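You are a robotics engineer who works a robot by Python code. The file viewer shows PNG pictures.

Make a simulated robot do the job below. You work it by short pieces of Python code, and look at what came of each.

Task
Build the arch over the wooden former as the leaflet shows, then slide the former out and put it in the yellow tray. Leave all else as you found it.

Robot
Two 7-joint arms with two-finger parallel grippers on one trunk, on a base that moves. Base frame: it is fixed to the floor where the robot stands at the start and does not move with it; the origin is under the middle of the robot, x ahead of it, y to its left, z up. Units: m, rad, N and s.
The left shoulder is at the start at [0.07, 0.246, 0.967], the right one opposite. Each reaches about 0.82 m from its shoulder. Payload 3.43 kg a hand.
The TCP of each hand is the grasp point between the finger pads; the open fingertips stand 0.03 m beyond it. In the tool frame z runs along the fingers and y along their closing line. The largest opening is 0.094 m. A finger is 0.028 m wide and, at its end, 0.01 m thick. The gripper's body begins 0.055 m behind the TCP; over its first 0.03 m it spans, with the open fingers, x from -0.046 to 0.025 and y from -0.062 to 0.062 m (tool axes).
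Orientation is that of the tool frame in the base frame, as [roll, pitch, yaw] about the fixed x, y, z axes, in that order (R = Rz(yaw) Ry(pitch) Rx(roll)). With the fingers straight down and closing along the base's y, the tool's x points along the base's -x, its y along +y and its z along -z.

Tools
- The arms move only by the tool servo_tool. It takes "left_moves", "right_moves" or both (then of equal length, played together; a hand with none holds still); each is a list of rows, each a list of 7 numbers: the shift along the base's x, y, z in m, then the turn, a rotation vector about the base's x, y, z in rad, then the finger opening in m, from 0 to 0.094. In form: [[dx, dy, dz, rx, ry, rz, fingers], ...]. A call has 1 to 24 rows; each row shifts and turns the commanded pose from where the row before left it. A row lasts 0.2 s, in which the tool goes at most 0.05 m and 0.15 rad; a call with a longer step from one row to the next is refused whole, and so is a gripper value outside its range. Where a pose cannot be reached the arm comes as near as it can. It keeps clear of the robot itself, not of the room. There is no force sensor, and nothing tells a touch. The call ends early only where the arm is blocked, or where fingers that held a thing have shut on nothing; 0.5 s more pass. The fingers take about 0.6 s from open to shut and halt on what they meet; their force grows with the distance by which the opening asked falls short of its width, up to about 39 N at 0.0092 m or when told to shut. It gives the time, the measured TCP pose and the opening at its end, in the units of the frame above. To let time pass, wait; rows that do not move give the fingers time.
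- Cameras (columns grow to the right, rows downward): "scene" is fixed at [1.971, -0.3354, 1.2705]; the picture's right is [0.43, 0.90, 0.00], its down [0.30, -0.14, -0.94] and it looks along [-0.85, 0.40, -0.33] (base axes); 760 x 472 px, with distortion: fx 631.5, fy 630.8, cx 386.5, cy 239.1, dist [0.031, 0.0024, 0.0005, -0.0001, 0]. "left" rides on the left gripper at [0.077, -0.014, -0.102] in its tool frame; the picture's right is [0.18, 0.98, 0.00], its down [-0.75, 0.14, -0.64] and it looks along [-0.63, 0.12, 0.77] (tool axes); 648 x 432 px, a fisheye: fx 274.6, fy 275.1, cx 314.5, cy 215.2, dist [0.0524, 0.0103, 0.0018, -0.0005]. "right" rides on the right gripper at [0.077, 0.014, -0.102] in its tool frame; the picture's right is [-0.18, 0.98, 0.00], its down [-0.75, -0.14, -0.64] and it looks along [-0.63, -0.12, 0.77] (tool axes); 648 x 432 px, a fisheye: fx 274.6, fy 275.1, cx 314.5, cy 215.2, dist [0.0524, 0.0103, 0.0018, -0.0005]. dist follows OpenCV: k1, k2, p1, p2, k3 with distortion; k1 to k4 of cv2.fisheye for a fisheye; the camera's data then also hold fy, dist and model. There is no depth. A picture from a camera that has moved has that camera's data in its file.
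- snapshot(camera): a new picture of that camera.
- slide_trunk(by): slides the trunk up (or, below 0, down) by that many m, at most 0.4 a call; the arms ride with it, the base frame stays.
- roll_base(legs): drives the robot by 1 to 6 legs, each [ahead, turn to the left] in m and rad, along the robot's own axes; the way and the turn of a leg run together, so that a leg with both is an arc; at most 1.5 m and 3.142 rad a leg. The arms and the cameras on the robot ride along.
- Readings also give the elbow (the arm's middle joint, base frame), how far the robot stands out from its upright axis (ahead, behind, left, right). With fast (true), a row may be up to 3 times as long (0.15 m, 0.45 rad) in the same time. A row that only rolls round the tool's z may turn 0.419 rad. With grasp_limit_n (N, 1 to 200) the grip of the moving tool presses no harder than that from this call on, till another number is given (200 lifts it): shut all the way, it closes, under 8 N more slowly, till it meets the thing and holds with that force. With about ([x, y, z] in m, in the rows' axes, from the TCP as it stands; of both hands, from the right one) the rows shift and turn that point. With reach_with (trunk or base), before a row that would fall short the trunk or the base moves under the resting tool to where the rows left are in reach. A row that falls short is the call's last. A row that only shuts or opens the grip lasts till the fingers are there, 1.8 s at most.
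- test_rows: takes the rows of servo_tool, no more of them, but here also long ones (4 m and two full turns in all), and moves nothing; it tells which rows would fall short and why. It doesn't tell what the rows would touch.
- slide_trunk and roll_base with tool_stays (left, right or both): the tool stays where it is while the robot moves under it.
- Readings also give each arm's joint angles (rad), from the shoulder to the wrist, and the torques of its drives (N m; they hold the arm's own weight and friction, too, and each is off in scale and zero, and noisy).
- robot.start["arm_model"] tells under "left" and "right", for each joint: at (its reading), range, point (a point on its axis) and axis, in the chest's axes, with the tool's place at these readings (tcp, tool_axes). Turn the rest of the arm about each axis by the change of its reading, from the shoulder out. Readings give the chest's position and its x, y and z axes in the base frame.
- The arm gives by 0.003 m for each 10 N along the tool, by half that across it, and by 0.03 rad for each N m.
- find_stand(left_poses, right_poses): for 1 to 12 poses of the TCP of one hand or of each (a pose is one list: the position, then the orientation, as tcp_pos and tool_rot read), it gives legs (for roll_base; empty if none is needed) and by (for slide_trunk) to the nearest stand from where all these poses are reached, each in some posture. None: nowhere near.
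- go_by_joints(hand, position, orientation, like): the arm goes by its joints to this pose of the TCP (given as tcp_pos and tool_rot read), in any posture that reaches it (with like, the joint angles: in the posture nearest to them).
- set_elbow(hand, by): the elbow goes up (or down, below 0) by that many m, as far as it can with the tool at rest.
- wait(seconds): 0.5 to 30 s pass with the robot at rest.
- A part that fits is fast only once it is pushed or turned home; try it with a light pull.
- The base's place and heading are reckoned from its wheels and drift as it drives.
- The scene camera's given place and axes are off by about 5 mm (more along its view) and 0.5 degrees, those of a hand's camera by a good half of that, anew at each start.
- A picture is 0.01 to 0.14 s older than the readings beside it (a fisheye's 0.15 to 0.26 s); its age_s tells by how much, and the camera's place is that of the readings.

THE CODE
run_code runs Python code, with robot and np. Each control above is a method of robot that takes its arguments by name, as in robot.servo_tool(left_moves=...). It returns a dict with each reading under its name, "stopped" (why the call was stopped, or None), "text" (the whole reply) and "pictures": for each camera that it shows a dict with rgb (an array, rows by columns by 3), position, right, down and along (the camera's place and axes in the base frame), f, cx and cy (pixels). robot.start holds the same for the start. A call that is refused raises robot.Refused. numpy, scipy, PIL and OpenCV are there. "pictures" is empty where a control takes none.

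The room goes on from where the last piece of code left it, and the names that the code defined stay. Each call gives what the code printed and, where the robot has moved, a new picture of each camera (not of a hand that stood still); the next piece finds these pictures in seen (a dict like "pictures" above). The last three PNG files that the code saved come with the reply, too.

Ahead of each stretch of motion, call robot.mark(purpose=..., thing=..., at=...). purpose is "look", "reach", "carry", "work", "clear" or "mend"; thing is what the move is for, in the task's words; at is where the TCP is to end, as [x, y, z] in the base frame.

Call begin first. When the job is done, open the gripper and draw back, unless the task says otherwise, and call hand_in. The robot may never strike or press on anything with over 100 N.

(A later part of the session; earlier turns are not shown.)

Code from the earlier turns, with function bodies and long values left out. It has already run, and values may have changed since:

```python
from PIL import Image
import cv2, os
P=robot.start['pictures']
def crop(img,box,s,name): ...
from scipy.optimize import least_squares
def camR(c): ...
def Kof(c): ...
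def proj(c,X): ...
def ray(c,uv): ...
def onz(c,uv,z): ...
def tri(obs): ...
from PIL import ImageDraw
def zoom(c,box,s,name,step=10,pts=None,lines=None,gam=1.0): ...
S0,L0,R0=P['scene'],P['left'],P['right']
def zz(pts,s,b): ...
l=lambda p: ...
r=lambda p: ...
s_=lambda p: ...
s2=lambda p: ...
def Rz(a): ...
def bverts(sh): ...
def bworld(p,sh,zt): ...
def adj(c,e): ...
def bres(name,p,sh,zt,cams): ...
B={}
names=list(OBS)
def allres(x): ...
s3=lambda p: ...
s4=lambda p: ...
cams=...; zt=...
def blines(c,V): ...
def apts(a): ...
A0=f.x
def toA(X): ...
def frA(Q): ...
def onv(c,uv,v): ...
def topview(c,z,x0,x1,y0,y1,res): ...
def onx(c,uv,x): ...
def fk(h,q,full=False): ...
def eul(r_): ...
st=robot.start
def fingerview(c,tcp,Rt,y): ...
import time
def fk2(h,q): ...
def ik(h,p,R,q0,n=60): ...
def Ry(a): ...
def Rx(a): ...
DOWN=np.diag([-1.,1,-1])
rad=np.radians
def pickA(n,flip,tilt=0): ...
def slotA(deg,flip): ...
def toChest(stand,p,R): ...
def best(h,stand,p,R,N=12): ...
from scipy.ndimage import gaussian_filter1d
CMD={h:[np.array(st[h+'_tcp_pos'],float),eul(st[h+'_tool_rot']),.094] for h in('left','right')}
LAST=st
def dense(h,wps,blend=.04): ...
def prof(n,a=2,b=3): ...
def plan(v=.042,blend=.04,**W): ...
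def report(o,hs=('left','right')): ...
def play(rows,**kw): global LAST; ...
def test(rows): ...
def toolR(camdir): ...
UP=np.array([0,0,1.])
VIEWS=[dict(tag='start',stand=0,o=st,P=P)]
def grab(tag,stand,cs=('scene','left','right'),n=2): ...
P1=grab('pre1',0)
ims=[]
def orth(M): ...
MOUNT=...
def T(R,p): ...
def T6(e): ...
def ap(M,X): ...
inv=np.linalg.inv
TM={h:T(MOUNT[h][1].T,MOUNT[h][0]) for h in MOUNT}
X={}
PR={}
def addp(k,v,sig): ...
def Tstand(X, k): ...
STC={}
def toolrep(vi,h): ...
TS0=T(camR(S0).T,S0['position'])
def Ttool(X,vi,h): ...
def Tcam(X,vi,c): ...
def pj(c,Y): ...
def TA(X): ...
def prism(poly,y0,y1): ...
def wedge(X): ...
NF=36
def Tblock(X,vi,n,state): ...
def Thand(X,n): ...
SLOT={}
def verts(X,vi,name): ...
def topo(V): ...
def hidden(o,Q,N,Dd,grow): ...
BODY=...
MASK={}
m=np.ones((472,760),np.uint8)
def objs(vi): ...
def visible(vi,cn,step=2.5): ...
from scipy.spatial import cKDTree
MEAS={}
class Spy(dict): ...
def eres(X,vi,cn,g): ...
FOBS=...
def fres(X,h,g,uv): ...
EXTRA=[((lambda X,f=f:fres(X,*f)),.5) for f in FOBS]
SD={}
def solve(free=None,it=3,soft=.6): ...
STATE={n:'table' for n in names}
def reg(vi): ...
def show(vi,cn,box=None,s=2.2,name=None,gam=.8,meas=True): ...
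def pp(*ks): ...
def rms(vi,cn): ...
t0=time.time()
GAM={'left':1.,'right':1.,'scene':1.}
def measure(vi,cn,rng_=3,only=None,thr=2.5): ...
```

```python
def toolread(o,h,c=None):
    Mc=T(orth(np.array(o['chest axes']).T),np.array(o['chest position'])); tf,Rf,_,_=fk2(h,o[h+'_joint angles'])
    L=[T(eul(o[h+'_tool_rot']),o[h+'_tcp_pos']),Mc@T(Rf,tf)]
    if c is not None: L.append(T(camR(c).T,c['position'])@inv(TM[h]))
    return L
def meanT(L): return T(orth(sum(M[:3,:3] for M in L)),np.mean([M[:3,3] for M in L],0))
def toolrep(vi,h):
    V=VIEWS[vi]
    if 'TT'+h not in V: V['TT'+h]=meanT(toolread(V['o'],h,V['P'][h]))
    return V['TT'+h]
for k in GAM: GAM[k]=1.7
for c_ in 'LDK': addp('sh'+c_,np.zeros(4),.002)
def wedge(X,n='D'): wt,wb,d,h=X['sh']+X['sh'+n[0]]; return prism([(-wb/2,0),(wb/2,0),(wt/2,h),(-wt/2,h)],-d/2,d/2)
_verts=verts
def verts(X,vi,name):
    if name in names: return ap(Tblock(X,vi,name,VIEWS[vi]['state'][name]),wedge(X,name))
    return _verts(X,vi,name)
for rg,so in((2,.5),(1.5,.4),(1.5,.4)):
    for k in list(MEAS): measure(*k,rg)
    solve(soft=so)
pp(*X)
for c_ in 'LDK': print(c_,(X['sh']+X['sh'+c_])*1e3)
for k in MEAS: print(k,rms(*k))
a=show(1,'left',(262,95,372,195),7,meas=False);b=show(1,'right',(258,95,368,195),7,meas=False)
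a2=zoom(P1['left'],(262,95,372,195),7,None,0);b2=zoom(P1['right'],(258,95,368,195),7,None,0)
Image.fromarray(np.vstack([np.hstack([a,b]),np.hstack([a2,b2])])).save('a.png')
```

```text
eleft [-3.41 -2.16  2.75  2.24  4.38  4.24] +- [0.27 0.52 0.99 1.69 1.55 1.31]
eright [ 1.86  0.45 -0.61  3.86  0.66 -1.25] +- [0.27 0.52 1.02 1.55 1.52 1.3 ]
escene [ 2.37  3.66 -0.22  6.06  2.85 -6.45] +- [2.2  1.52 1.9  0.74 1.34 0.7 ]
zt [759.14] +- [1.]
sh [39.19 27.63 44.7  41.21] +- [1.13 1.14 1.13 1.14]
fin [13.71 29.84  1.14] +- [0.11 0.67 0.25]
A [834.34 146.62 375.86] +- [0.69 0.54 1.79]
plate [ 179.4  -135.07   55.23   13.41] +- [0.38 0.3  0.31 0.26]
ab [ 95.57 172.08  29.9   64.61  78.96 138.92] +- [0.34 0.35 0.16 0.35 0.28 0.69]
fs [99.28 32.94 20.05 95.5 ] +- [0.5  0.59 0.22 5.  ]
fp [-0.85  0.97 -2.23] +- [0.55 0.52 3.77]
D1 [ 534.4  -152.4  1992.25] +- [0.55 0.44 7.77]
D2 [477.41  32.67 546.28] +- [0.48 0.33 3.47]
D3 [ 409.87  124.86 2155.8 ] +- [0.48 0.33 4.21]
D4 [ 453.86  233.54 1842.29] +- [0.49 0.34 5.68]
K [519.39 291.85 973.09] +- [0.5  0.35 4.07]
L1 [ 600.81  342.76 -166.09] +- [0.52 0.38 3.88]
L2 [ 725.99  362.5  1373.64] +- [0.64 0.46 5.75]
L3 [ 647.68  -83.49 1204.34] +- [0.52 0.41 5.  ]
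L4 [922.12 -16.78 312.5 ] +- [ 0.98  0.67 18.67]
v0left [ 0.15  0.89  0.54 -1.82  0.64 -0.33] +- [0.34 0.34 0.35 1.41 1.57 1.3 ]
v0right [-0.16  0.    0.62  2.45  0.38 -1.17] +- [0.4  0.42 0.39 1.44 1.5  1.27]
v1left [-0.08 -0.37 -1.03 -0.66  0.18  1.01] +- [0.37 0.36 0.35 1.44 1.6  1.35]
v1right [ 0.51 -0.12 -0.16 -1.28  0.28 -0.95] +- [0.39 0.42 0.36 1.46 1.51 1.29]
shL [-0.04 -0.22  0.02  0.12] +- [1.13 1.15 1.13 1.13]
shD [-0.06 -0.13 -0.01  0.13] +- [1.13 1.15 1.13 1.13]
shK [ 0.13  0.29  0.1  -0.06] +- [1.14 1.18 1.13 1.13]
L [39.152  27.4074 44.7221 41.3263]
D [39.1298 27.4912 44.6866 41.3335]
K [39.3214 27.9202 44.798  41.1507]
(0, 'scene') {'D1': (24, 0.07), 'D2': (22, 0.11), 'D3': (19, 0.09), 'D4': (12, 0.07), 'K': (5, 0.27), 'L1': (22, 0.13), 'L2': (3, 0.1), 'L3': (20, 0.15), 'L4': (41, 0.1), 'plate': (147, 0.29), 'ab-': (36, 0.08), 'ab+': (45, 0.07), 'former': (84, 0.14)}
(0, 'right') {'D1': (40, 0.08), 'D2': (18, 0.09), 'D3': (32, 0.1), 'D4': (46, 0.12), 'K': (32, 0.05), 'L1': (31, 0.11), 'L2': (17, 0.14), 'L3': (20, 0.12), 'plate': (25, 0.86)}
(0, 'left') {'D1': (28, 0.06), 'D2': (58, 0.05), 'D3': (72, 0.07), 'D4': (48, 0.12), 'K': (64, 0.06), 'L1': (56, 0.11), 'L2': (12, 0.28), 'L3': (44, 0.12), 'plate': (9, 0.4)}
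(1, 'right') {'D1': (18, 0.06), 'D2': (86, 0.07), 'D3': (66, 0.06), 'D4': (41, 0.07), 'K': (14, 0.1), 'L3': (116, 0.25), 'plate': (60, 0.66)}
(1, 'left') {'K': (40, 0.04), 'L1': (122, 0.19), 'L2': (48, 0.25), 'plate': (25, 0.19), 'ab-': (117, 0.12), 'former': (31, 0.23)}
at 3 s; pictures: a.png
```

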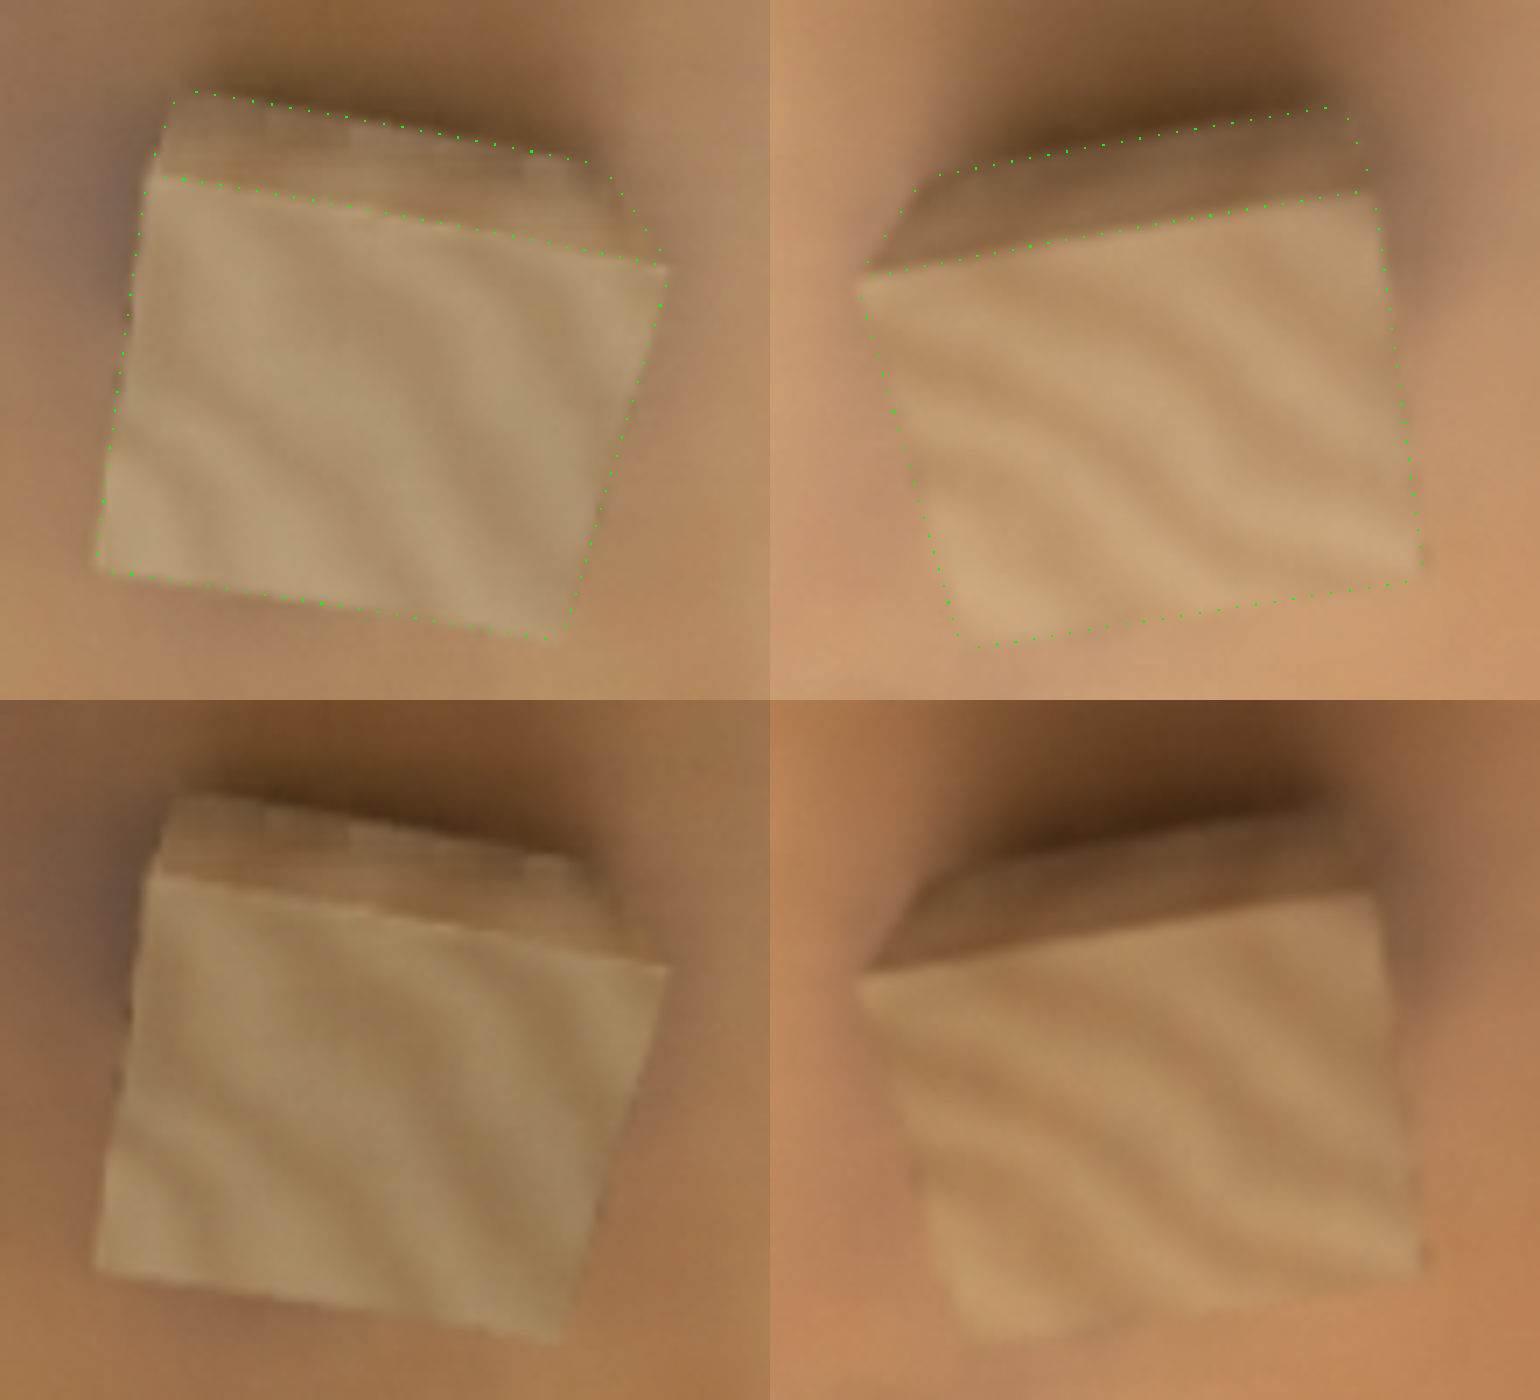

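```python
for c_ in 'LDK': addp('sh'+c_,np.zeros(4),.0001)
PR['sh']=(np.array([.03953,.02783,.045,.0416]),np.array([.0003,.0003,.00015,.0004]))
solve(soft=.4); pp('sh','zt','ab','fs')
def tocmd(vi,h,Tw):
    """command that takes the tool from its fitted pose in view vi to the true pose Tw"""
    Si=inv(Tstand(X,VIEWS[vi]['stand'])); now=Si@Ttool(X,vi,h); tg=Si@Tw; c=VIEWS[vi]['cmd'][h]
    return c[0]+tg[:3,3]-now[:3,3],tg[:3,:3]@now[:3,:3].T@c[1]
def graspT(n,ref,xoff=.0025,z=.0465,tilt=0):
    Tb=Tblock(X,0,n,'table'); c=[Tb@T(Rz(f)@DOWN,[0,0,z])@T(np.eye(3),[-xoff,0,0])@T(Ry(tilt),[0,0,0]) for f in(0,np.pi)]
    return max(c,key=lambda M:M[:3,0]@ref)
W={}
for h,n in(('left','L1'),('right','L3')):
    p,R=tocmd(1,h,graspT(n,Ttool(X,1,h)[:3,0])); print(p-CMD[h][0]); W[h]=[(p+.025*UP,R,.068),(p,R,.064)]
rows=plan(v=.02,**W)
rows={h:np.r_[r_,[[0,0,0,0,0,0,.064]],[[0,0,0,0,0,0,0]]] for h,r_ in rows.items()}
robot.mark(purpose='reach',thing='two light arch blocks',at=W['left'][-1][0].tolist())
o=play(rows,grasp_limit_n=15)
P2=grab('grip1',0)
```

```text
sh [39.23 27.58 44.81 41.36] +- [0.1  0.16 0.08 0.18]
zt [759.07] +- [1.]
ab [ 95.63 172.21  29.91  64.69  79.06 139.02] +- [0.33 0.33 0.16 0.33 0.26 0.68]
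fs [99.35 33.01 20.07 95.5 ] +- [0.5  0.57 0.22 5.  ]
[ 0.0028 -0.0025 -0.0486]
[ 0.0016  0.0037 -0.0457]
left [0.6032, 0.3424, 0.8057] err mm [0.4 1.  2.4] deg [-0.07 -0.09  0.16] gap 0.0446 q [2.264, -0.028, -0.326, 1.239, 0.653, -1.262, -0.152] elb [0.311, 0.2472, 1.131]
right [0.6493, -0.0795, 0.8068] err mm [ 0.8 -0.2  0.7] deg [ 0.02 -0.17  0.14] gap 0.0448 q [1.775, 0.101, 1.194, 0.766, -0.625, -1.773, -0.051] elb [0.3574, -0.2484, 1.0166]
t 6.1 stopped None chest [-0.0001, -0.0005, 0.9668]
at 6 s; pictures: scene, right, left
```

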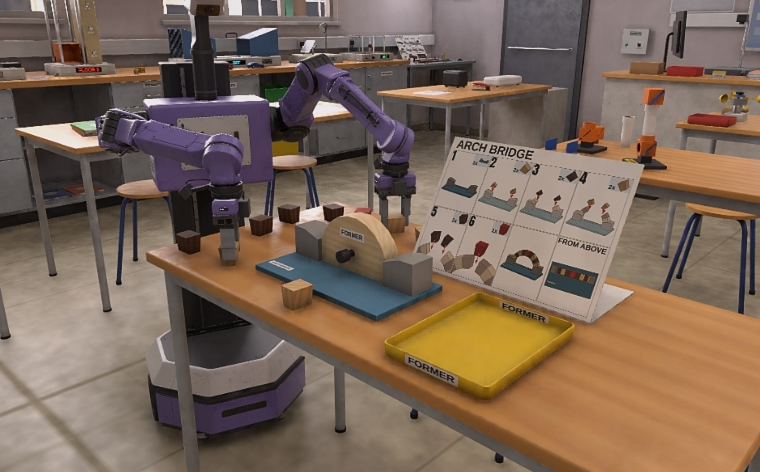

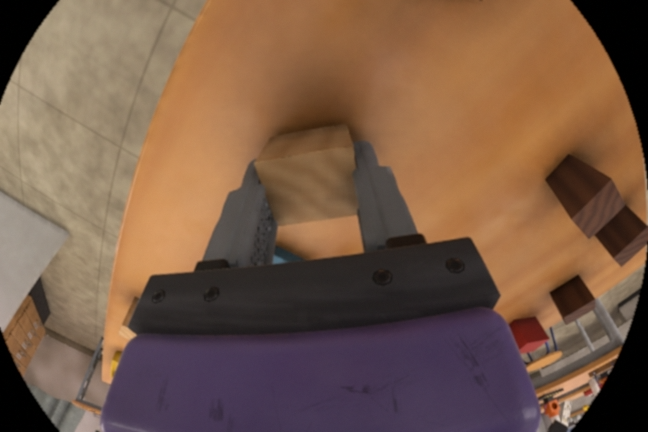

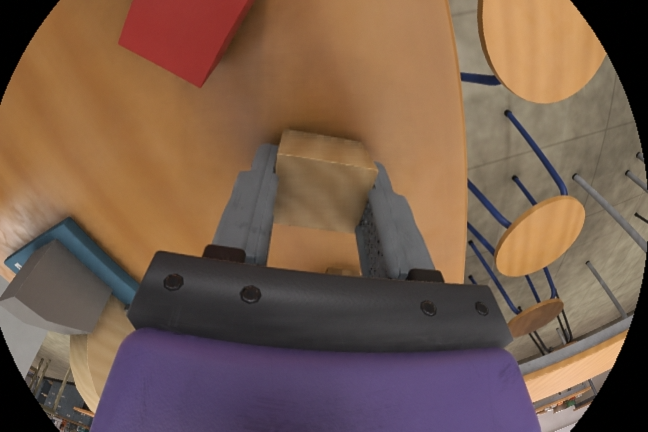

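```python
def gripped(vi,h,n):
    STATE[n]=h; VIEWS[vi]['state'][n]=h
    Tb=Tblock(X,vi,n,'table'); Tt=Ttool(X,vi,h)
    F=np.eye(4) if Tb[:3,0]@Tt[:3,0]<0 else T(Rz(np.pi),[0,0,0])
    M=inv(T(DOWN,[0,0,.025]))@inv(Tt)@Tb@F@T(np.eye(3),[0,0,.02]); rv=cv2.Rodrigues(M[:3,:3])[0].ravel()
    addp('h'+n,[M[0,3],0,M[2,3],0,rv[1],0],[.003,.0003,.003,.003,.03,.003])
    def f(X):
        M=inv(Tblock(X,vi,n,'table')@F)@Tblock(X,vi,n,h); return np.array([M[0,3]/.0002,M[2,3]/.0002,M[0,2]/.002])
    EXTRA.append((f,1.))
def refit(vis,cs=('left','right'),sched=((4,1.5),(2.5,.7),(1.5,.4)),full=True,extra=()):
    for rg,so in sched:
        for vi in vis:
            for cn in cs:
                if cn in VIEWS[vi]['P']: measure(vi,cn,rg)
        solve(free=[k for k in X if any(k.startswith('v%d%s'%(vi,h)) for vi in vis for h in MOUNT)]+list(extra),soft=so)
    if full:
        solve(soft=.4,it=2)
        for vi in vis:
            for cn in cs:
                if cn in VIEWS[vi]['P']: measure(vi,cn,1.5)
        solve(soft=.4,it=2)
    for vi in vis:
        for cn in cs:
            if cn in VIEWS[vi]['P']: print(vi,cn,rms(vi,cn))
reg(2); gripped(2,'left','L1'); gripped(2,'right','L3'); refit([2])
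pp('eleft','eright','zt','sh','hL1','hL3','v1left','v2left','v1right','v2right')
TAw=TA(X); o=LAST; rp=o['robot x, y, heading']; print(rp)
def sim(p,legs):
    p=np.array(p,float); out=[p.copy()]
    for d,a in legs:
        for i in range(50): p[2]+=a/100; p[:2]+=d/50*np.array([np.cos(p[2]),np.sin(p[2])]); p[2]+=a/100; out.append(p.copy())
    return np.array(out)
p0=np.r_[ap(inv(TAw),np.zeros(3))[:2],-X['A'][2]]; goal=np.array([.05,-.49,rad(67)])
for Rr_ in(.3,.35,.4):
  for last in(.08,.12):
    mk=lambda z:[[0,z[0]],[z[1],0],[Rr_*(goal[2]-p0[2]-z[0]),goal[2]-p0[2]-z[0]],[last,0]]
    z=least_squares(lambda z:sim(p0,mk(z))[-1,:2]-goal[:2],[-1,.6]).x; tr=sim(p0,mk(z))
    print(Rr_,last,np.round(mk(z),3).tolist(),'leg dist',np.linalg.norm(tr[:,:2]-[-.423,-.203],axis=1).min())
```

```text
2 left {'K': (114, 0.08), 'L1': (148, 0.41), 'L2': (10, 0.39), 'plate': (64, 0.27), 'ab-': (141, 0.13), 'former': (44, 0.3)}
2 right {'D2': (103, 0.06), 'D3': (35, 0.04), 'D4': (46, 0.04), 'K': (28, 0.07), 'L3': (146, 0.21), 'plate': (7, 1.39)}
eleft [-3.48 -2.2   3.21  2.69  4.96  4.83] +- [0.22 0.47 0.84 1.39 1.29 1.14]
eright [ 1.92  0.29 -0.09  3.69  0.18 -1.52] +- [0.22 0.47 0.85 1.26 1.25 1.12]
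zt [759.16] +- [0.84]
sh [39.19 27.62 44.76 41.31] +- [0.08 0.13 0.08 0.15]
hL1 [-2.66 -0.16 -1.57 -1.97 -0.17 -1.19] +- [0.38 0.14 0.84 2.58 2.22 2.58]
hL3 [-4.37  0.2  -1.77  0.92  3.88  0.16] +- [0.38 0.13 0.85 2.55 2.2  2.56]
v1left [-0.04 -0.67 -1.47  0.23 -0.26  0.58] +- [0.3  0.29 0.29 1.25 1.4  1.13]
v2left [ 0.04  0.75  0.63 -1.13  1.1   1.07] +- [0.29 0.29 0.3  1.26 1.35 1.11]
v1right [ 0.76 -0.1  -0.5  -1.8  -0.14 -0.92] +- [0.31 0.33 0.3  1.24 1.29 1.09]
v2right [-0.15 -0.05  0.64  1.16  0.6  -0.18] +- [0.31 0.34 0.3  1.23 1.27 1.12]
[-0.0015, 0.0024, -0.001]
0.3 0.08 [[0.0, -0.811], [0.786, 0.0], [0.707, 2.357], [0.08, 0.0]] leg dist 0.23752151608503708
0.3 0.12 [[0.0, -0.846], [0.805, 0.0], [0.718, 2.392], [0.12, 0.0]] leg dist 0.2548345726960116
0.35 0.08 [[0.0, -0.927], [0.715, 0.0], [0.866, 2.473], [0.08, 0.0]] leg dist 0.2937892891383936
0.35 0.12 [[0.0, -0.961], [0.735, 0.0], [0.877, 2.507], [0.12, 0.0]] leg dist 0.3092373434916413
0.4 0.08 [[0.0, -1.062], [0.636, 0.0], [1.043, 2.608], [0.08, 0.0]] leg dist 0.35405390840880363
0.4 0.12 [[0.0, -1.093], [0.658, 0.0], [1.056, 2.639], [0.12, 0.0]] leg dist 0.36685736996187046
at 6 s; pictures: none, as the robot has not moved
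```

```python
for vi in(1,2):
    V=VIEWS[vi]; print(V['snap'].keys(),V['snap'].get('time'),V['o']['time'],[V['P'][c]['age_s'] for c in V['P']],V['o']['pictures'].keys())
    for h in MOUNT:
        for M in toolread(V['o'],h,V['P'][h]): print(h,((M[:3,3]-V['cmd'][h][0])*1e3).round(1),(cv2.Rodrigues(M[:3,:3]@V['cmd'][h][1].T)[0].ravel()*1e3).round(1))
        if h in V['o']['pictures']: print(V['o']['pictures'][h]['position']-V['P'][h]['position'],V['o']['pictures'][h]['age_s'],np.abs(V['o']['pictures'][h]['rgb'].astype(float)-V['P'][h]['rgb']).mean())
Rr_=.45;last=.10
z=least_squares(lambda z:sim(p0,mk(z))[-1,:2]-goal[:2],[-1,.6]).x; LEGS=mk(z); tr=sim(p0,LEGS); print(LEGS,np.linalg.norm(tr[:,:2]-[-.423,-.203],axis=1).min())
Tg=T(Rz(goal[2]),[goal[0],goal[1],-X['zt'][0]])   # A <- robot at goal
DZ=.09
car={'left':inv(Tg)@T(Ry(rad(-15))@toolR(rad(205)),[-.17,-.02,.24]),'right':inv(Tg)@T(Ry(rad(15))@toolR(rad(-25)),[.18,-.02,.24])}
W={h:[(CMD[h][0]+.075*UP,CMD[h][1],0),(car[h][:3,3]-DZ*UP,car[h][:3,:3],0)] for h in car}; print([w[-1][0] for w in W.values()])
rows=plan(**W); test(rows)
```

```text
dict_keys(['stopped', 'text', 'taken', 'pictures']) None 3.3 [0.052, 0.258, 0.175] dict_keys([])
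left [0.3 2.  1.3] [-3.5  0.6  1.5]
left [1.1 0.7 1. ] [-2.9  0.3  0.2]
left [-0.   1.4  1.5] [-3.2  0.6  1.3]
right [ 0.  -0.7 -0.4] [-1.9  3.5 -3.4]
right [ 0.3 -1.7 -0.6] [-1.5  4.4 -3. ]
right [ 0.  -1.7 -0.7] [-3.2  3.5 -4.2]
dict_keys(['stopped', 'text', 'taken', 'pictures']) None 6.1 [0.056, 0.228, 0.178] dict_keys([])
left [0.4 1.  2.4] [-1.1 -1.6  2.7]
left [1.3 0.5 3.2] [-0.3 -2.1  3.5]
left [ 0.2 -0.5  3.4] [-1.5 -1.5  3.3]
right [ 0.8 -0.2  0.7] [ 0.4 -3.   2.4]
right [-0.3 -0.4  0.2] [ 1.2 -3.5  1.7]
right [-0.9  0.3  0.7] [-1.  -2.3  2.8]
[[0, np.float64(-1.2360414861660405)], [np.float64(0.5584255784535017), 0], [np.float64(1.2519191340563007), np.float64(2.7820425201251124)], [0.1, 0]] 0.421924035321963
[array([0.3467, 0.3862, 0.9092]), array([0.4834, 0.064 , 0.9092])]
11 rows: every row is in reach
at 6 s; pictures: scene
```

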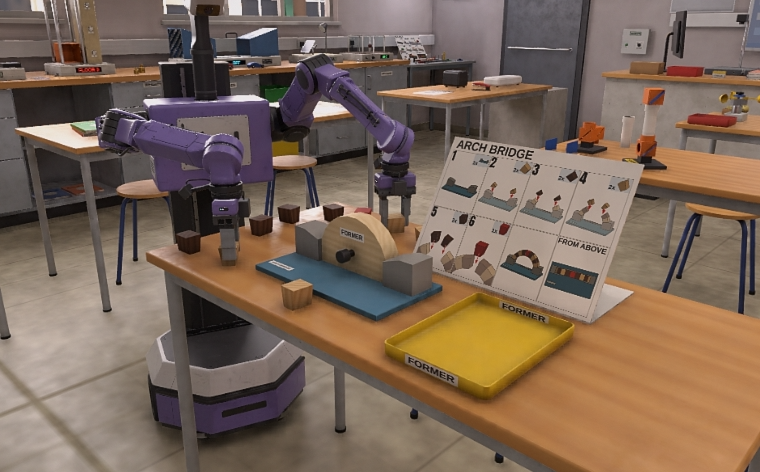

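```python
seatL=ap(TAw,[-.132,0,.096])
robot.mark(purpose='carry',thing='two light arch blocks',at=seatL.tolist())
o=robot.slide_trunk(by=DZ); LAST=o
for h in CMD: CMD[h][0]=CMD[h][0]+DZ*UP
report(o)
o=play(plan(**{h:[(car[h][:3,3],car[h][:3,:3],0)] for h in car}))
assert not o['stopped']
def Tod(p): return T(Rz(p[2]),[p[0],p[1],0])
ODO=np.zeros(3)
def drive(legs):
    global LAST,ODO
    o=robot.roll_base(legs=[[float(a),float(b)] for a,b in legs]); LAST=o; new=np.array(o['robot x, y, heading']); print('odo',new,'planned',sim(ODO,legs)[-1])
    M=Tod(new)@inv(Tod(ODO)); ODO=new
    for h in CMD: CMD[h]=[ap(M,CMD[h][0]),M[:3,:3]@CMD[h][1],CMD[h][2]]
    report(o); return o
o=drive(LEGS[:3]); print(o['text'])
P3=grab('arrive',1)
```

```text
left [0.6043, 0.3416, 0.8943] err mm [1.5 0.2 1. ] deg [0.07 0.   0.16] gap 0.0443 q [2.257, -0.044, -0.344, 1.241, 0.681, -1.264, -0.164] elb [0.3134, 0.2418, 1.2209]
right [0.6487, -0.0786, 0.8947] err mm [ 0.2  0.7 -1.4] deg [-0.08 -0.13  0.14] gap 0.0448 q [1.752, 0.106, 1.241, 0.766, -0.667, -1.792, -0.037] elb [0.3607, -0.2493, 1.1017]
t 7.9 stopped None chest [0.0008, 0.0011, 1.0589]
left [0.3478, 0.387, 1.0002] err mm [1.1 0.8 1. ] deg [0.06 0.31 0.25] gap 0.0443 q [2.96, -0.244, -0.764, 2.18, 0.99, -1.388, -1.381] elb [0.1407, 0.1968, 1.3342]
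right [0.4827, 0.0634, 0.9971] err mm [-0.7 -0.6 -2.1] deg [-0.27  0.12 -0.03] gap 0.0448 q [1.962, 0.197, 1.428, 1.367, -0.473, -1.7, 0.115] elb [0.338, -0.2729, 1.1593]
t 10.6 stopped None chest [0.0004, 0.0014, 1.0585]
odo [ 1.0773 -0.4355  1.439 ] planned [ 1.0585 -0.3907  1.546 ]
left [0.7363, -0.0413, 1.0006] err mm [-3.8 -0.2  1.4] deg [0.18 0.06 0.57] gap 0.0443 q [2.967, -0.244, -0.763, 2.187, 0.988, -1.379, -1.386] elb [0.9034, -0.2699, 1.3346]
right [1.0744, 0.0541, 0.9968] err mm [-3.   2.  -2.4] deg [-0.09 -0.26  0.76] gap 0.0448 q [1.962, 0.194, 1.424, 1.361, -0.469, -1.7, 0.106] elb [1.3895, -0.1336, 1.1614]
t 23.8 stopped None chest [1.0777, -0.4335, 1.057]
time: 23.8
left_tcp_pos: [0.7363, -0.0413, 1.0006]
left_tool_rot: [-3.032, 0.238, -2.413]
left_finger_gap: 0.0443
left_joint angles: [2.967, -0.244, -0.763, 2.187, 0.988, -1.379, -1.386]
left_joint torques: [7.1, -2.89, -2.23, -7.13, 0.21, -0.23, 0.01]
left_elbow: [0.9034, -0.2699, 1.3346]
right_tcp_pos: [1.0744, 0.0541, 0.9968]
right_tool_rot: [3.028, 0.232, -0.167]
right_finger_gap: 0.0448
right_joint angles: [1.962, 0.194, 1.424, 1.361, -0.469, -1.7, 0.106]
right_joint torques: [16.94, 2.17, 7.97, -3.54, 0.15, 0.05, 0.05]
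right_elbow: [1.3895, -0.1336, 1.1614]
trunk travel left (down, up): [-0.637, 0.203]
robot x, y, heading: [1.0773, -0.4355, 1.439]
stands out: [0.56, 0.272, 0.495, 0.341]
chest position: [1.0777, -0.4335, 1.057]
chest axes: [[0.1245, 0.9922, -0.0006], [-0.9922, 0.1245, -0.0003], [-0.0002, 0.0007, 1.0]]
cut short: leg 3
at 24 s; pictures: scene, right, left
```

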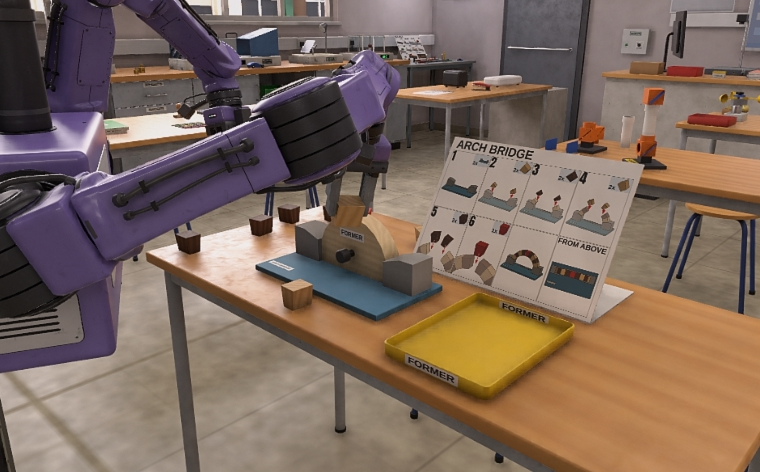

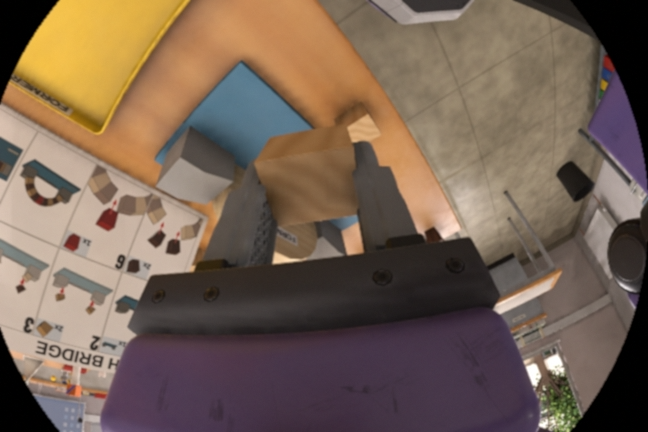

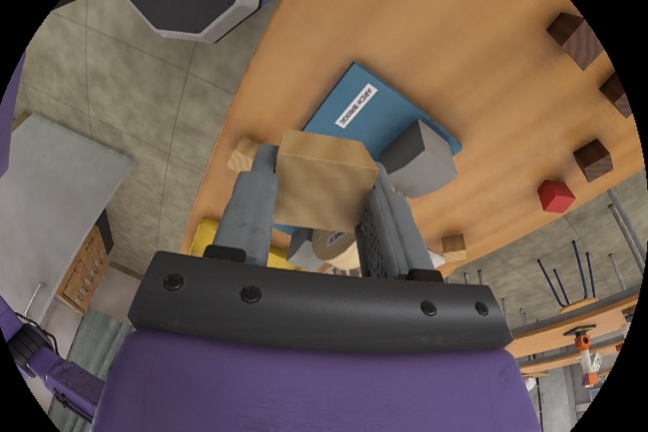

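```python
VIEWS[0]['cmd']={h:[np.array(st[h+'_tcp_pos'],float),eul(st[h+'_tool_rot']),.094] for h in MOUNT}
def Trep(X,vi,h):
    V=VIEWS[vi]; c=V['cmd'][h]; e=X['off%s%s'%(V.get('ep'+h,V['stand']),h)]
    return T(c[1]@cv2.Rodrigues(e[3:])[0],c[0]+e[:3])@T6(X['v%d%s'%(vi,h)])
def Ttool(X,vi,h): return Tstand(X,VIEWS[vi]['stand'])@Trep(X,vi,h)
def addread(vi):
    for h in MOUNT:
        if h in VIEWS[vi]['P']:
            def f(X,h=h):
                M=inv(toolrep(vi,h))@Trep(X,vi,h); return np.r_[M[:3,3]/.001,cv2.Rodrigues(M[:3,:3])[0].ravel()/.004]
            EXTRA.append((f,1.))
def newstand(k,init=np.zeros(6)):
    if k: STC[k]=np.r_[ODO[:2],0.9]; addp('st%d'%k,init,[.05,.05,.0007,.001,.001,.1])
    for h in MOUNT: addp('off%d%s'%(k,h),np.zeros(6),[.004]*3+[.01]*3)
newstand(0)
for vi in range(3): addread(vi)
solve(soft=.4); pp('off0left','off0right','v0left','v1left','v2left','v0right','v1right','v2right','zt','sh','eleft','eright')
newstand(1); reg(3); addread(3)
def coarse(vi,k,obs):
    def f(e):
        X['st%d'%k][[0,1,5]]=e
        return np.concatenate([(pj(VIEWS[vi]['P'][h],ap(inv(Tcam(X,vi,h)),np.atleast_2d(Q)))[0]-uv) for h,Q,uv in obs])
    g=least_squares(f,np.zeros(3),x_scale=.01); f(g.x); print(g.x,g.fun)
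coarse(3,1,[('left',ap(TA(X),[-.18,-.135,.013]),(354,62)),('right',ap(TA(X),[.18,-.135,.013]),(241,62)),('left',np.r_[X['K'][:2],.78],(556,196))])
refit([3],extra=['st1'])
pp('st1','ab','fs','fp','plate','A','zt','sh','hL1','hL3')
M=inv(TA(X))@Tstand(X,1)@Tod(ODO); pn=np.r_[M[:2,3],np.arctan2(M[1,0],M[0,0])]; print(pn,np.degrees(pn[2]))
show(3,'left',name='a.png');show(3,'right',name='b.png')
```

```text
off0left [ 0.5   1.12  2.08 -0.53  0.65 -0.33] +- [0.56 0.55 0.53 2.13 2.3  2.02]
off0right [ 0.04 -1.04 -0.44  0.36  1.66 -1.24] +- [0.55 0.55 0.53 2.13 2.3  2.01]
v0left [ 0.08 -0.22  0.9  -1.9   0.82  0.42] +- [0.34 0.33 0.34 1.29 1.42 1.24]
v1left [ 0.12 -0.1  -0.77  2.25 -0.46  0.52] +- [0.31 0.31 0.32 1.3  1.4  1.22]
v2left [-0.17  0.35 -0.16 -0.36 -0.34 -0.95] +- [0.31 0.31 0.33 1.3  1.36 1.21]
v0right [ 0.02  0.43  0.18  0.34 -0.1  -1.06] +- [0.39 0.41 0.38 1.33 1.35 1.22]
v1right [ 1.16 -0.3  -0.17 -3.7   1.51  3.01] +- [0.33 0.35 0.33 1.29 1.31 1.2 ]
v2right [-0.74  0.13 -0.    3.38 -1.34 -2.01] +- [0.33 0.35 0.33 1.28 1.29 1.22]
zt [759.23] +- [0.92]
sh [39.26 27.67 44.83 41.39] +- [0.09 0.13 0.08 0.15]
eleft [-3.41 -2.2   2.76  2.49  4.56  3.81] +- [0.33 0.53 0.86 2.14 1.97 1.53]
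eright [ 1.86  0.34 -0.84  3.39  0.39 -0.5 ] +- [0.33 0.53 0.87 2.08 1.95 1.53]
[-0.0136 -0.0117  0.0334] [ 0.351   0.8637  0.3011 -1.1604  1.5181 -0.3224]
3 left {'D2': (40, 0.08), 'D3': (5, 0.12), 'D4': (42, 0.05), 'K': (46, 0.1), 'L1': (148, 0.26), 'L2': (17, 0.05), 'L4': (3, 0.85), 'plate': (89, 0.55), 'ab-': (88, 0.1), 'ab+': (38, 0.08), 'former': (35, 0.15)}
3 right {'L3': (147, 0.28), 'L4': (20, 0.14), 'plate': (36, 0.11), 'ab-': (26, 0.08), 'ab+': (87, 0.07), 'former': (16, 0.13)}
st1 [-11.58 -14.57  -0.03   0.28  -0.02  30.7 ] +- [1.52 1.13 0.57 0.89 0.92 2.56]
ab [ 95.85 172.44  29.89  64.79  78.95 139.25] +- [0.21 0.24 0.08 0.22 0.19 0.43]
fs [99.45 33.23 20.05 95.5 ] +- [0.37 0.45 0.15 5.  ]
fp [-0.    0.27 -1.95] +- [0.22 0.22 2.38]
plate [ 180.03 -134.88   55.25   13.21] +- [0.27 0.22 0.19 0.18]
A [835.21 146.16 374.97] +- [0.57 0.55 1.29]
zt [759.37] +- [0.83]
sh [39.25 27.73 44.83 41.39] +- [0.08 0.12 0.08 0.14]
hL1 [-2.85 -0.12 -1.27 -2.03  1.01  0.01] +- [0.36 0.13 0.78 2.4  2.5  2.34]
hL3 [-4.65  0.28 -1.25  1.3   1.74  0.4 ] +- [0.35 0.13 0.79 2.32 2.5  2.36]
[-0.0038 -0.639   1.0947] 62.723133250580254
at 24 s; pictures: a.png, b.png
```

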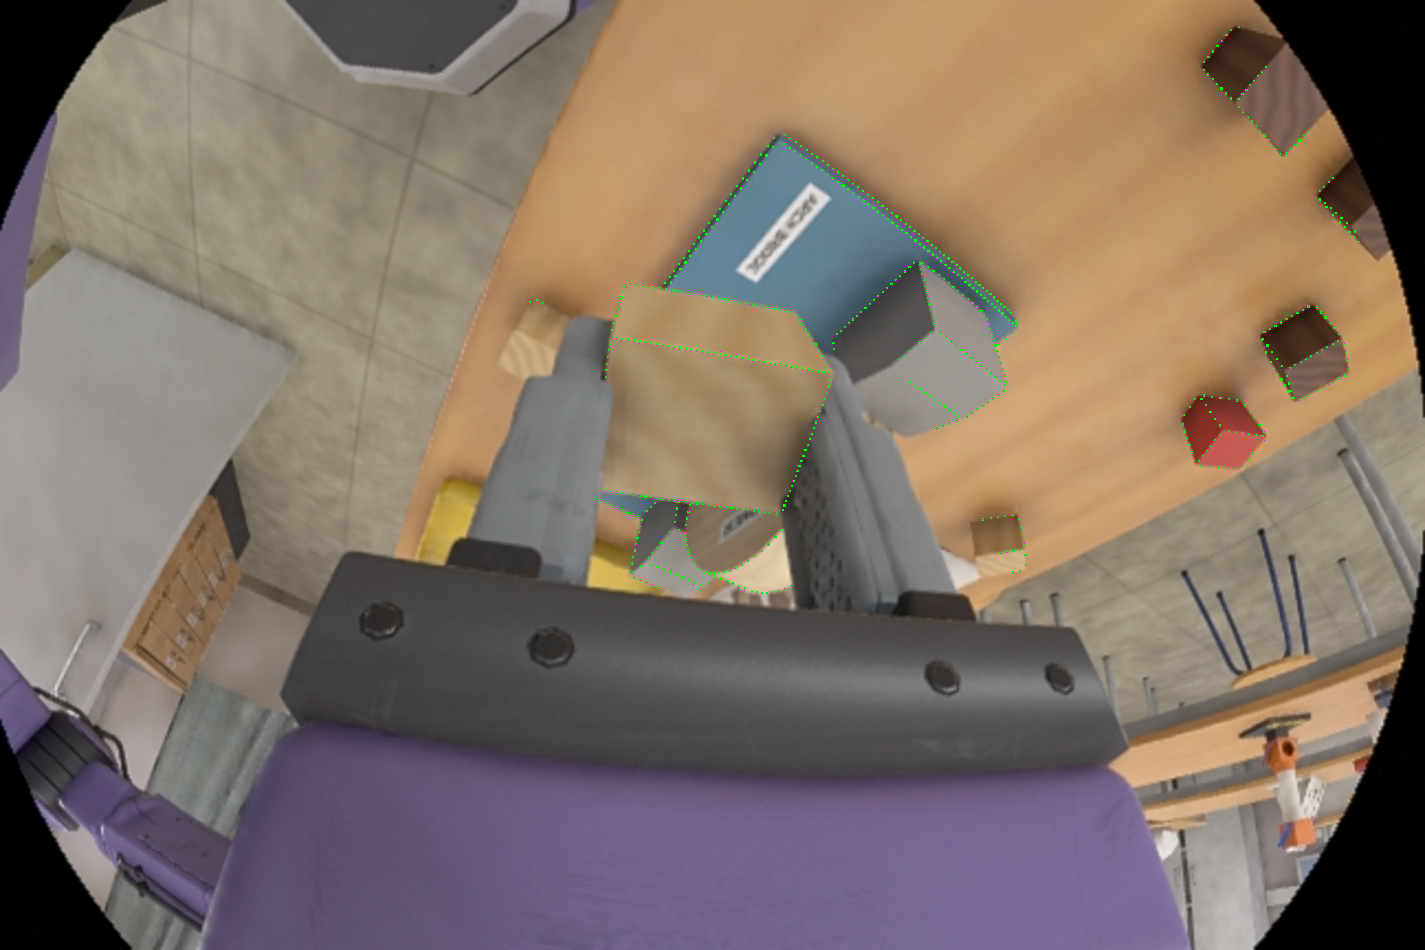

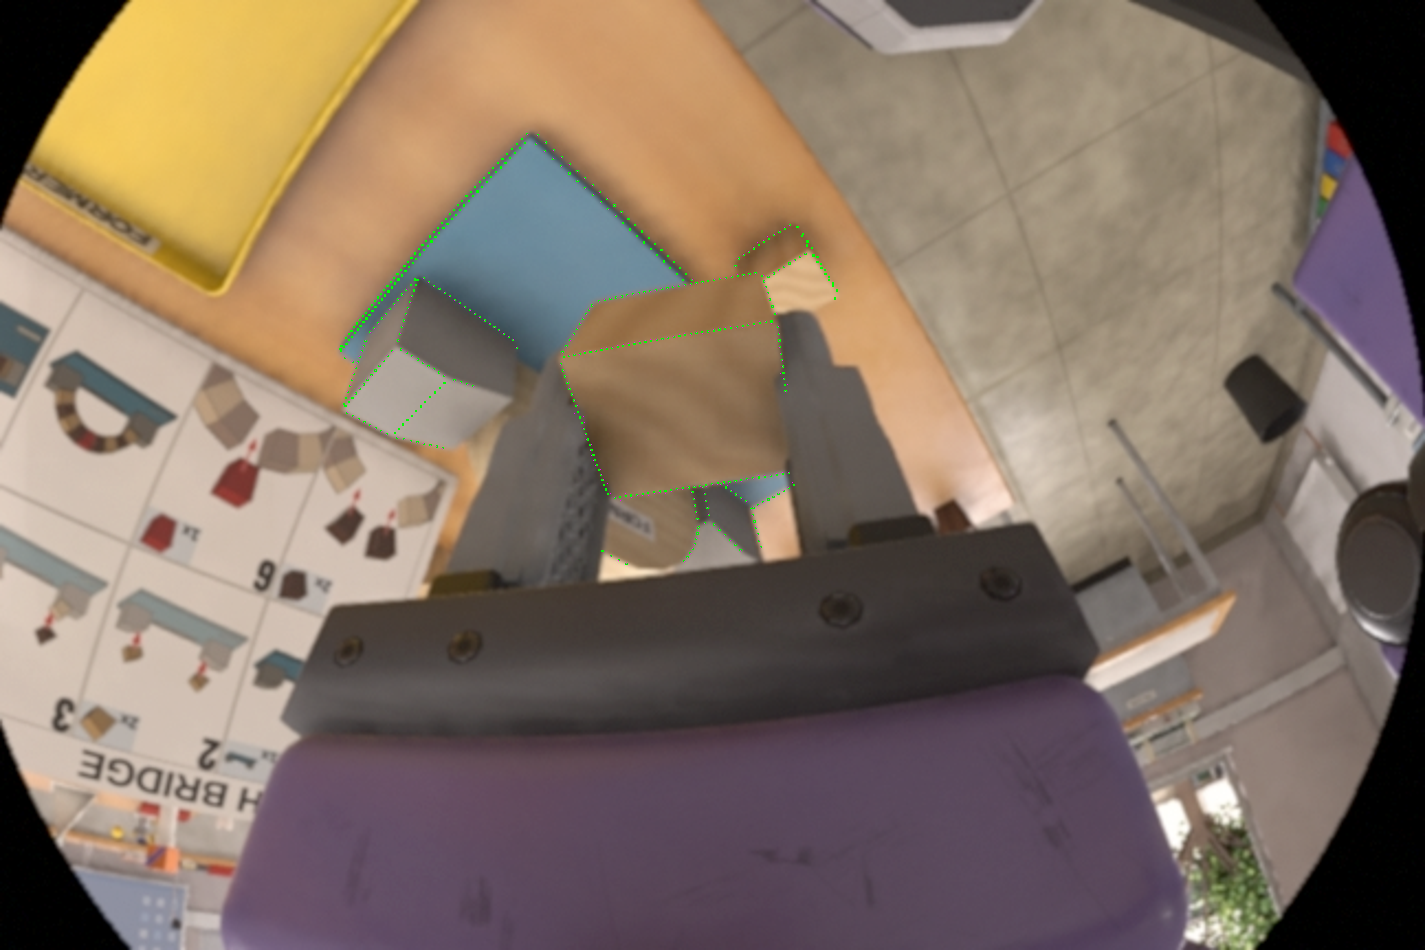

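```python
ZC=.0336
def Tslot(deg): return T(np.eye(3),[0,0,ZC])@T6([0,0,0,0,rad(deg),0])@T(np.eye(3),[0,0,.12])
def Tblock(X,vi,n,state):
    if state=='table': p=X[n]; return T(cv2.Rodrigues(np.array([0,0,p[2]]))[0],[p[0],p[1],X['zt'][0]])
    if state in('left','right'): return Ttool(X,vi,state)@Thand(X,n)
    return TA(X)@Tslot(SLOT[n])@T6(X[state])@T(np.eye(3),[0,0,-.02])
def reg(vi):
    VIEWS[vi]['state']=dict(STATE)
    for h in MOUNT:
        if h in VIEWS[vi]['P']: addp('v%d%s'%(vi,h),np.zeros(6),[.0007]*3+[.004]*3)
    addread(vi)
for k in X:
    if k[0]=='v': PR[k]=(np.zeros(6),np.array([.0007]*3+[.004]*3))
robot.mark(purpose='carry',thing='two light arch blocks',at=ap(inv(Tstand(X,1))@TA(X),[-.132,0,.098]).tolist())
old=Tstand(X,1)
o=drive([[.17,rad(6)]]); print(o['text'][-80:])
time.sleep(.4)
P4=grab('stand',2); newstand(2); c=STC[2]; M=T(np.eye(3),-c)@old@T(np.eye(3),c); X['st2']=np.r_[M[:3,3],cv2.Rodrigues(M[:3,:3])[0].ravel()]
reg(4); refit([4],sched=((8,3),(5,2),(3,1),(2,.5),(1.5,.4)),extra=['st2','off2left','off2right'])
pp('st2','off2left','off2right','ab','fs','fp','plate','A','zt','sh','hL1','hL3')
M=inv(TA(X))@Tstand(X,2)@Tod(ODO); pn=np.r_[M[:2,3],np.arctan2(M[1,0],M[0,0])]; print(pn,np.degrees(pn[2]))
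show(4,'left',name='a.png');show(4,'right',name='b.png')
```

```text
odo [ 1.0881 -0.2665  1.543 ] planned [ 1.0908 -0.2661  1.5437]
left [0.7109, 0.0937, 0.9998] err mm [-0.8  2.9  0.6] deg [0.13 0.04 0.56] gap 0.0443 q [2.967, -0.244, -0.763, 2.185, 0.988, -1.379, -1.386] elb [0.8977, -0.1181, 1.3362]
right [1.0362, 0.2218, 0.9952] err mm [-1.4  3.3 -4. ] deg [-0.23 -0.26  0.63] gap 0.0448 q [1.962, 0.194, 1.424, 1.361, -0.469, -1.7, 0.105] elb [1.3736, 0.0682, 1.1634]
t 25.6 stopped None chest [1.0895, -0.2638, 1.0553]
s: [[0.023, 0.9997, -0.0016], [-0.9997, 0.023, -0.0004], [-0.0003, 0.0016, 1.0]]
4 left {'D3': (12, 0.04), 'D4': (61, 0.05), 'K': (57, 0.08), 'L1': (143, 0.22), 'L4': (55, 0.16), 'plate': (76, 0.2), 'ab-': (127, 0.12), 'former': (31, 0.18)}
4 right {'D1': (5, 0.01), 'L3': (139, 0.18), 'L4': (61, 0.17), 'plate': (135, 0.14), 'ab+': (96, 0.09), 'former': (17, 0.17)}
st2 [-16.94 -14.97   0.54   0.81   0.32  33.53] +- [1.39 1.14 0.56 0.89 0.91 2.53]
off2left [-0.94  1.83  1.24 -5.04 -1.81 -4.39] +- [1.03 1.04 0.91 4.01 4.1  4.26]
off2right [-0.45  2.72 -3.46 -2.39  5.21 -7.59] +- [1.03 1.04 0.92 4.07 4.11 4.27]
ab [ 95.68 172.23  29.9   64.9   79.   139.17] +- [0.19 0.23 0.06 0.21 0.18 0.41]
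fs [99.55 33.1  20.14 95.5 ] +- [0.19 0.22 0.12 5.  ]
fp [ 0.25  0.21 -0.14] +- [0.14 0.14 1.33]
plate [ 179.99 -134.82   55.     13.29] +- [0.25 0.2  0.14 0.16]
A [835.17 146.03 374.74] +- [0.56 0.55 1.3 ]
zt [759.23] +- [0.77]
sh [39.21 27.74 44.8  41.36] +- [0.08 0.12 0.08 0.14]
hL1 [-2.75 -0.05 -1.29 -1.29  2.96  0.84] +- [0.34 0.13 0.74 2.11 2.3  2.13]
hL3 [-4.56  0.26 -1.36  0.83  2.05  0.71] +- [0.34 0.13 0.75 2.17 2.3  2.16]
[ 0.0631 -0.4834  1.2018] 68.85707051744228
at 26 s; pictures: scene, right, left, a.png, b.png
```

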